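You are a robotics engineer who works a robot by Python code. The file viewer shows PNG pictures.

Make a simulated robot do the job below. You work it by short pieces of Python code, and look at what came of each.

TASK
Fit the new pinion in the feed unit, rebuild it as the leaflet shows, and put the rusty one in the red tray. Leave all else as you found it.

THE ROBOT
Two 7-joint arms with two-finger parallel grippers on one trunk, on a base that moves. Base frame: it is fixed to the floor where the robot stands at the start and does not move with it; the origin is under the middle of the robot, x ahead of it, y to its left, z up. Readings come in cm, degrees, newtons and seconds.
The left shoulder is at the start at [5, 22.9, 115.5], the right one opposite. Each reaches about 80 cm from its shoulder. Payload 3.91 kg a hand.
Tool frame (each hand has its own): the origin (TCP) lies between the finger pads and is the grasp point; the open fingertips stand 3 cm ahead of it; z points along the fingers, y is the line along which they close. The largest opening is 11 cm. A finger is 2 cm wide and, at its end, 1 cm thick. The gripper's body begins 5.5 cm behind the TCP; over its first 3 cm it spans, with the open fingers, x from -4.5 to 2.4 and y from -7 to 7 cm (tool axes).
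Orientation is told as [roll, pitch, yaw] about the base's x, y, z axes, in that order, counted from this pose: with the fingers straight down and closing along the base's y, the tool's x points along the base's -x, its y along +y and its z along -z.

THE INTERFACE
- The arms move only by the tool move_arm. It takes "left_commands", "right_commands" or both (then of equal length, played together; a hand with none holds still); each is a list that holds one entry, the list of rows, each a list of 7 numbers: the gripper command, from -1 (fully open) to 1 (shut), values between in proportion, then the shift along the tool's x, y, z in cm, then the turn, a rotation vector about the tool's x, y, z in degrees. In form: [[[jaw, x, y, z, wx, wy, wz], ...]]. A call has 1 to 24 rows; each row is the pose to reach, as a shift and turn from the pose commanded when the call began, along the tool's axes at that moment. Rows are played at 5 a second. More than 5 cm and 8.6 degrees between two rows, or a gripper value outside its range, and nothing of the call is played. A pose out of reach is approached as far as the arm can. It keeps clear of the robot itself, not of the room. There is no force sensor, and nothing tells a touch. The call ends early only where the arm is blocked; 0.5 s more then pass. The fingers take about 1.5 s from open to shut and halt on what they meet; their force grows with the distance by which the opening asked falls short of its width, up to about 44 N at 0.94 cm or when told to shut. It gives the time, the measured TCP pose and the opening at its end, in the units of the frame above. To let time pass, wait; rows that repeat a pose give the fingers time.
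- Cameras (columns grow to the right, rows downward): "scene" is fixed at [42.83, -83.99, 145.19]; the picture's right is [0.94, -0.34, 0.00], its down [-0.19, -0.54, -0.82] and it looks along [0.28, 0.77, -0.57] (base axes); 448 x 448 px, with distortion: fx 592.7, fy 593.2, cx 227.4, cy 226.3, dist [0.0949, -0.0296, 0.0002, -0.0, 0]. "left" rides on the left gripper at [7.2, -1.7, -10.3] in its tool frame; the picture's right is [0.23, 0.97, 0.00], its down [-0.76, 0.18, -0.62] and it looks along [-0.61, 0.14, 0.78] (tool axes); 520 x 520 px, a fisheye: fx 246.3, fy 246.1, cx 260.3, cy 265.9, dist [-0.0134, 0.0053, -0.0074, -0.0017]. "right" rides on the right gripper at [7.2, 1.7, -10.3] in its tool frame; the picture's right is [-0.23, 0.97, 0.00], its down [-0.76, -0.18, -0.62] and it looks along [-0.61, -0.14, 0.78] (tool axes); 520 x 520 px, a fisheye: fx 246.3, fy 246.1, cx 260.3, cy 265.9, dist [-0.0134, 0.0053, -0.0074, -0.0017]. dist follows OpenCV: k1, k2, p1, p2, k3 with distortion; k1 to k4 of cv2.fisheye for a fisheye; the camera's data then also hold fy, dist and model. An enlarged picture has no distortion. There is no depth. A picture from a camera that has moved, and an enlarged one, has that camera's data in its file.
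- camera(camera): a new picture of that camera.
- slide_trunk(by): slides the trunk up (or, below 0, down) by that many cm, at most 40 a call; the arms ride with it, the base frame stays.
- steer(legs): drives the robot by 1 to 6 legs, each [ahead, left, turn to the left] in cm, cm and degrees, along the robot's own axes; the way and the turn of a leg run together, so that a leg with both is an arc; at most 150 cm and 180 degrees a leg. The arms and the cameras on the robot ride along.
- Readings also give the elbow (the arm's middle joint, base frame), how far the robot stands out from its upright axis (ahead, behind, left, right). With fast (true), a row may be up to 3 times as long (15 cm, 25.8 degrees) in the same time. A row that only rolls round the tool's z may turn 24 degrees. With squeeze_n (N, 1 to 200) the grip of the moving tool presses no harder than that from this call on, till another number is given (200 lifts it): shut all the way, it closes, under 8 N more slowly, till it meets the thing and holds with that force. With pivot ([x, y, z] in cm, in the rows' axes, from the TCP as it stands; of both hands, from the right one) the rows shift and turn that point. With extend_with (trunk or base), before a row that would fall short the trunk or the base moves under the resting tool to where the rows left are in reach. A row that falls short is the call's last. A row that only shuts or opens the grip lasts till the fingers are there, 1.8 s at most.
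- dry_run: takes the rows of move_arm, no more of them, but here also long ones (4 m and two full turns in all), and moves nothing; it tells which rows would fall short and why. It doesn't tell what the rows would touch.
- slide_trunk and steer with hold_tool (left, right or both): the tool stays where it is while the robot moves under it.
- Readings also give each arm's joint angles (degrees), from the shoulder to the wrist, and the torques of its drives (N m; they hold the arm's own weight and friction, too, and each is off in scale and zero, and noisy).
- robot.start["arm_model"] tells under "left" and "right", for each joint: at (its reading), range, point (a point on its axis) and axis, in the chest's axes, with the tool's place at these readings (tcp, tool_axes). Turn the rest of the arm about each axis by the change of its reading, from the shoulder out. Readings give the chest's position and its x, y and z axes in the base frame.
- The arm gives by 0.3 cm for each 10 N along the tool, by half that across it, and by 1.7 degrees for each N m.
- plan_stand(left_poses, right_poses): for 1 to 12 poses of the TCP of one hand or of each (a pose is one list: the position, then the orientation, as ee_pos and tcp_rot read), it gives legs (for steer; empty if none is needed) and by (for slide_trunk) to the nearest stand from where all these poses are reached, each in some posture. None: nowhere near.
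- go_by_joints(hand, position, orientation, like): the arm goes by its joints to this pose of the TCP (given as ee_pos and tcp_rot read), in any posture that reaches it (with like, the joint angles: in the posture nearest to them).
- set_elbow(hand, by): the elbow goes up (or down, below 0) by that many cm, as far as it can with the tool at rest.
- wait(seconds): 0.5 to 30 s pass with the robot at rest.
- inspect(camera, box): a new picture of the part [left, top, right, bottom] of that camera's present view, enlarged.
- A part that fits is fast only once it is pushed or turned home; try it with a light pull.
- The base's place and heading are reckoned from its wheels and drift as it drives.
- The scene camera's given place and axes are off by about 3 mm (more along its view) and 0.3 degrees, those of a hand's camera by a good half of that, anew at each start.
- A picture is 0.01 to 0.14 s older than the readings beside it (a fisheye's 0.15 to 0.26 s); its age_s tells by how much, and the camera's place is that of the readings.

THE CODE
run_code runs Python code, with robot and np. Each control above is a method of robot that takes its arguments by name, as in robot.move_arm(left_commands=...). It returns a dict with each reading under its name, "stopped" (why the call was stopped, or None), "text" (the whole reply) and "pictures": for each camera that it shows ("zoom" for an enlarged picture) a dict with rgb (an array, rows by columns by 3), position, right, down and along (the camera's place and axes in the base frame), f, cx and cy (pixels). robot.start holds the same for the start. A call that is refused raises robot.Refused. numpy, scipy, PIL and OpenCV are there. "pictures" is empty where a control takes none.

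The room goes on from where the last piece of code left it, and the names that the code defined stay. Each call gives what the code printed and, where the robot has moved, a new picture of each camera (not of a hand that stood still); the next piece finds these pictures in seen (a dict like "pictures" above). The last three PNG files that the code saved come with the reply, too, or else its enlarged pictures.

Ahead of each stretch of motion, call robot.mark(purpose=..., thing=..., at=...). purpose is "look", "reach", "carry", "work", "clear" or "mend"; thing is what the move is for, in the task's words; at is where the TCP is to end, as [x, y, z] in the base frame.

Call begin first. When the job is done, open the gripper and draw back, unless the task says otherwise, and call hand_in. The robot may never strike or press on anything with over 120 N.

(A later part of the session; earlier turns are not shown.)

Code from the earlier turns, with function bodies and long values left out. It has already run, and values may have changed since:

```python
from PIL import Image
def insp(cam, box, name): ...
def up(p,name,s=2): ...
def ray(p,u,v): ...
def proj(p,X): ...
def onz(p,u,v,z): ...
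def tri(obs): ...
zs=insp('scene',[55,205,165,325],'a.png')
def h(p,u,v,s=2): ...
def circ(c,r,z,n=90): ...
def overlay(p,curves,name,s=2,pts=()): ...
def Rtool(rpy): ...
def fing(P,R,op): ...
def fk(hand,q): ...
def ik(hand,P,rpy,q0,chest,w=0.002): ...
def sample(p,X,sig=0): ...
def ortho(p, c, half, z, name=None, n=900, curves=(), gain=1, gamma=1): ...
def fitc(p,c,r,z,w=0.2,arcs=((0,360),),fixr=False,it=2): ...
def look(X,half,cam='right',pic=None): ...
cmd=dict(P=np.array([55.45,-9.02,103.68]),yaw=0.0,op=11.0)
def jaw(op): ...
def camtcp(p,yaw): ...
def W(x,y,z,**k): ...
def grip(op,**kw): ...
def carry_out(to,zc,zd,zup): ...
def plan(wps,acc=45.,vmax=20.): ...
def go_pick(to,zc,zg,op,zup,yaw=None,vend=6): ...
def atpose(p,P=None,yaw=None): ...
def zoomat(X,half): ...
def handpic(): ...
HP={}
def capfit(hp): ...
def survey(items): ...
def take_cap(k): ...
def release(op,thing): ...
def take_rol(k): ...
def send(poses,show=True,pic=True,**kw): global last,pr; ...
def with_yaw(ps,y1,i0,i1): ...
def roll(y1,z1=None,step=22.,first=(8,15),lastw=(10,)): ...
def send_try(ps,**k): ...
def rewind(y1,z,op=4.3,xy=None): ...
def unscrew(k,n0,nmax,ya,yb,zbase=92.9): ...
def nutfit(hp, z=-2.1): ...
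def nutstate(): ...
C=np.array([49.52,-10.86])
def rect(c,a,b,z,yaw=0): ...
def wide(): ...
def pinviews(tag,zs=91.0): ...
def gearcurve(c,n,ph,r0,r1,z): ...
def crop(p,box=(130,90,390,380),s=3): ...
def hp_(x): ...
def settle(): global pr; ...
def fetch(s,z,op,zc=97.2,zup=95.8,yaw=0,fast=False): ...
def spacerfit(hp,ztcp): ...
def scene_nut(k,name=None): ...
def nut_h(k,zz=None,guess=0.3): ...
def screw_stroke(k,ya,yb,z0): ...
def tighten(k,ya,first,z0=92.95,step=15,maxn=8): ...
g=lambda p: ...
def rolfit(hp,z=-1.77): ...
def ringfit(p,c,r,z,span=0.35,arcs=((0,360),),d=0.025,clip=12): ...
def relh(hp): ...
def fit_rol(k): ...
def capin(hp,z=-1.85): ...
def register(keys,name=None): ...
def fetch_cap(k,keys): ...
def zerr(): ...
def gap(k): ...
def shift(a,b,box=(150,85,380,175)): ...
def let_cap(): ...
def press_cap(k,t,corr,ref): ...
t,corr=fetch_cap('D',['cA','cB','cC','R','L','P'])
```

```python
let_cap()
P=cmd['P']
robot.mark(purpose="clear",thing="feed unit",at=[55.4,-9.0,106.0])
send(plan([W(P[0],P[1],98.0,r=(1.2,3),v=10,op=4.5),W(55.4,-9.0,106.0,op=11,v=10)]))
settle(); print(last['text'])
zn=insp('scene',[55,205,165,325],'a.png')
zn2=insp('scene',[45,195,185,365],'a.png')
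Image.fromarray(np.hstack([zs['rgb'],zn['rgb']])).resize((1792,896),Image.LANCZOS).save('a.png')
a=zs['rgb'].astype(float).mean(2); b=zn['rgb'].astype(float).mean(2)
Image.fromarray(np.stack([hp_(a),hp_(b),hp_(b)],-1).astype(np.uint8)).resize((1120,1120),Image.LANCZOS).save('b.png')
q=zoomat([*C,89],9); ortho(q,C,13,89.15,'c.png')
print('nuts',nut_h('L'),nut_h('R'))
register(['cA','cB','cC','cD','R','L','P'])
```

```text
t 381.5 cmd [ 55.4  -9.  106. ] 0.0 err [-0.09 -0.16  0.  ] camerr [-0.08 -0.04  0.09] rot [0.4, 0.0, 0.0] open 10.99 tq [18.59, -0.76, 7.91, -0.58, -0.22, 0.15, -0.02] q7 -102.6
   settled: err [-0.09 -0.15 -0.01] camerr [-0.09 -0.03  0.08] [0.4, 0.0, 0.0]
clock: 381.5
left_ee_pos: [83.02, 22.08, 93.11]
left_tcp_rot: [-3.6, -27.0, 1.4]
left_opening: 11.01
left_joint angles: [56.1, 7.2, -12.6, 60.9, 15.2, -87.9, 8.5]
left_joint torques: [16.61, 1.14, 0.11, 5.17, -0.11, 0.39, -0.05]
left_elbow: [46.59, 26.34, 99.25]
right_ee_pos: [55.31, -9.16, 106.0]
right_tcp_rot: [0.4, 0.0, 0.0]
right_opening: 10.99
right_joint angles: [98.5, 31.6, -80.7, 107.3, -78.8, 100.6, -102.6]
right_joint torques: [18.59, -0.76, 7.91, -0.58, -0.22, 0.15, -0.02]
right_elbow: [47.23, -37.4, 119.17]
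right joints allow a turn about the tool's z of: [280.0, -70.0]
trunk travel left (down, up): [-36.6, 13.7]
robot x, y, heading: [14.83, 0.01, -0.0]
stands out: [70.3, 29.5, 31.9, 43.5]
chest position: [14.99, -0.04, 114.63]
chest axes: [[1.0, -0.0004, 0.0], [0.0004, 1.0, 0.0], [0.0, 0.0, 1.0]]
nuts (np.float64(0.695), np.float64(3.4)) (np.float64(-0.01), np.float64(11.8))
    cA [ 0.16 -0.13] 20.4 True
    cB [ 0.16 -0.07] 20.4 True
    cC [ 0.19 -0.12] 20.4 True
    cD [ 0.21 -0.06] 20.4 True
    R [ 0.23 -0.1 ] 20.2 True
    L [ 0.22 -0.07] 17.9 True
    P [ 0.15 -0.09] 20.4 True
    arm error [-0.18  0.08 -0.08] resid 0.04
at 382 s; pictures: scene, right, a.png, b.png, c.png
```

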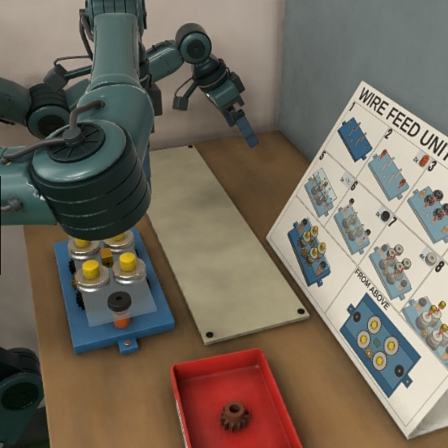

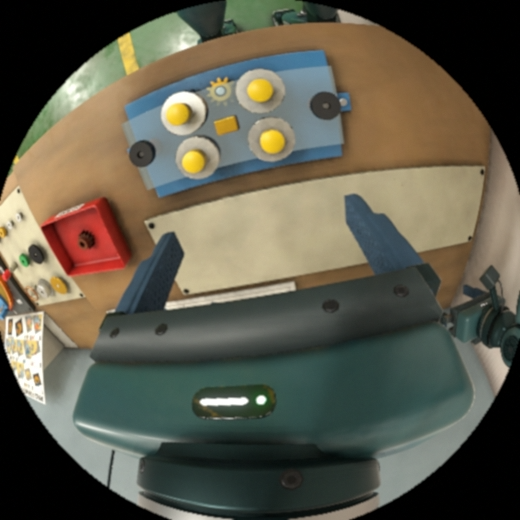

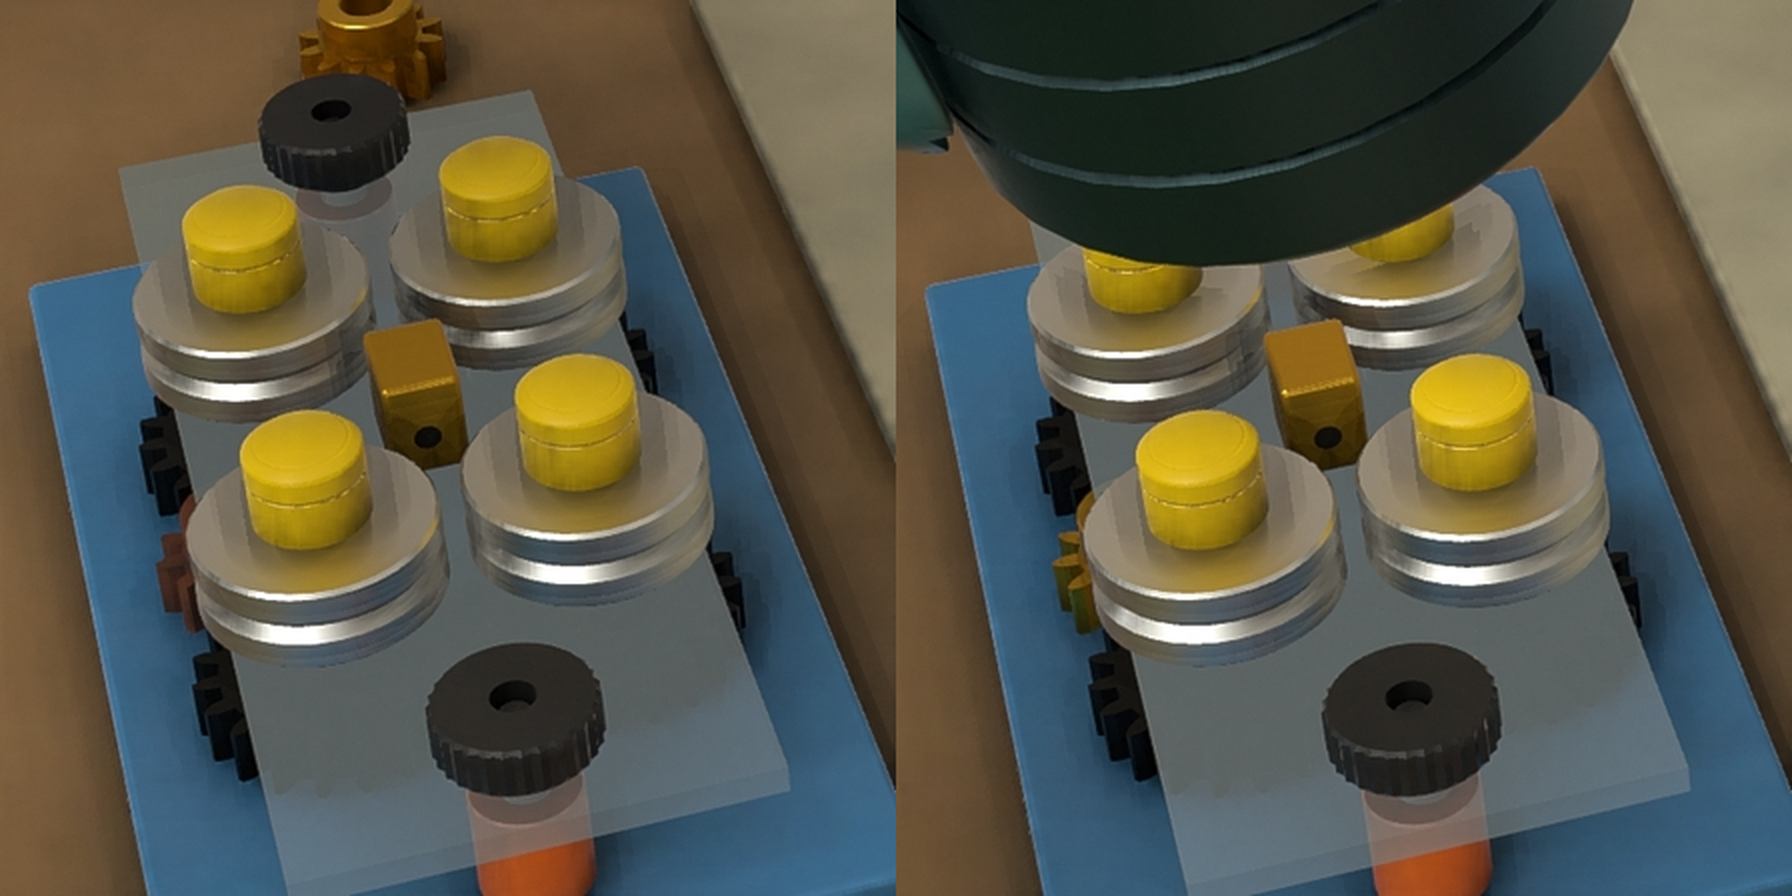

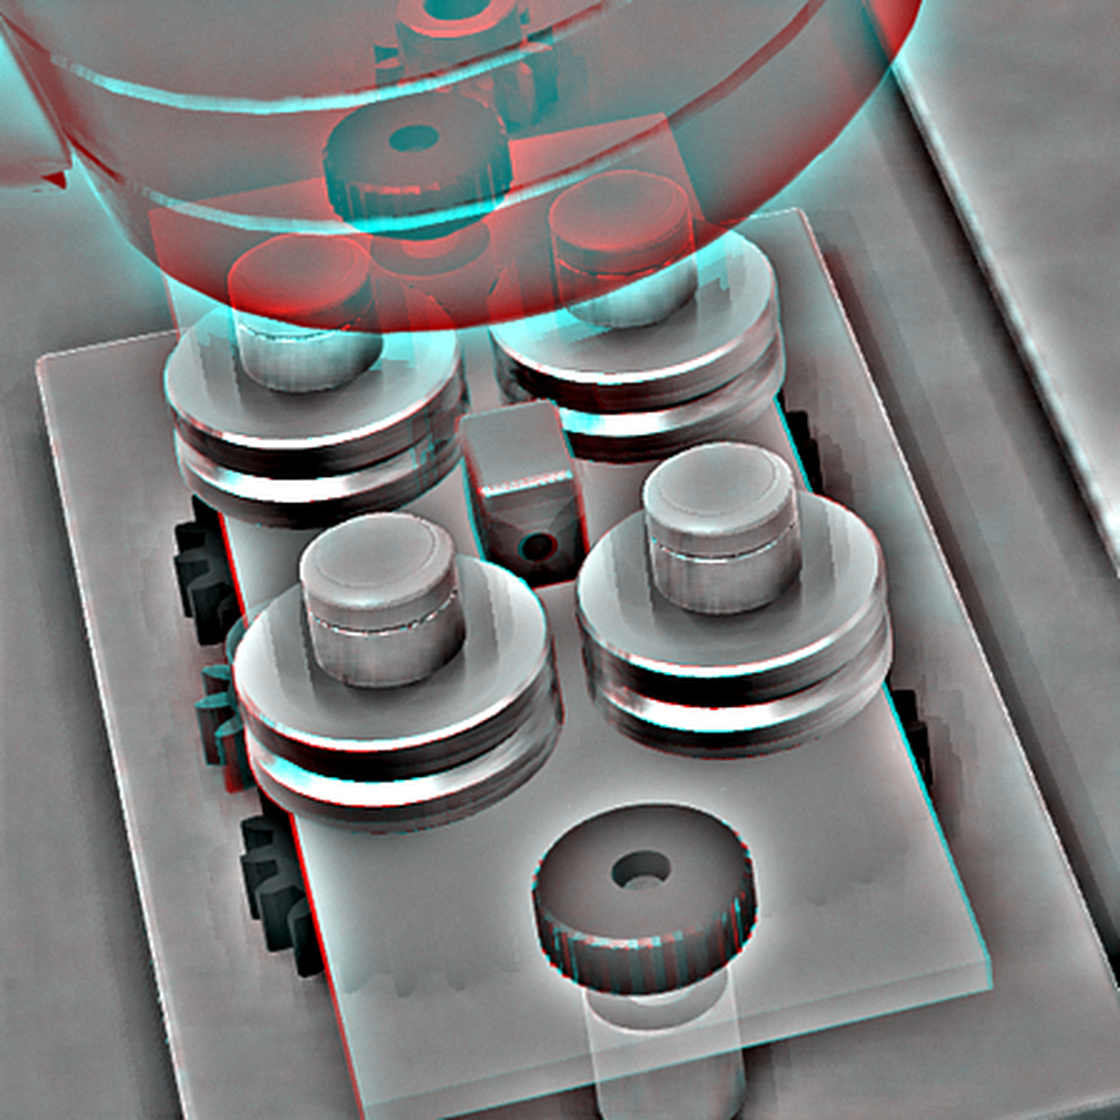

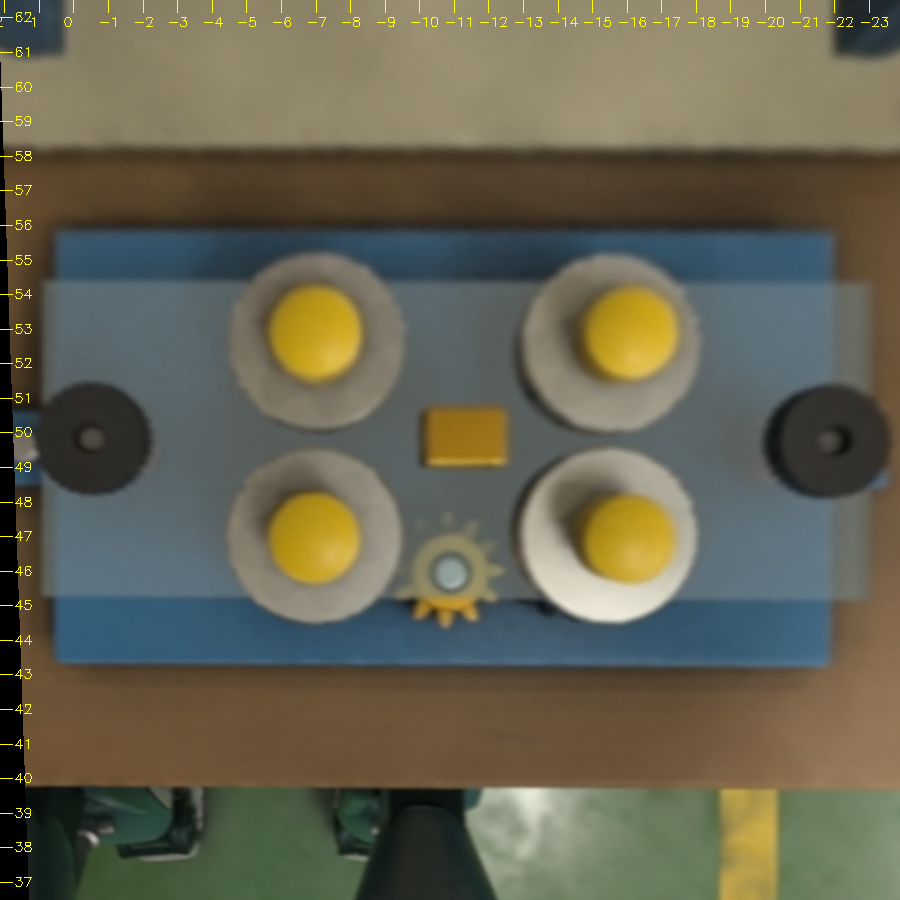

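Request:
hand_in()

```text
Handed in.
```

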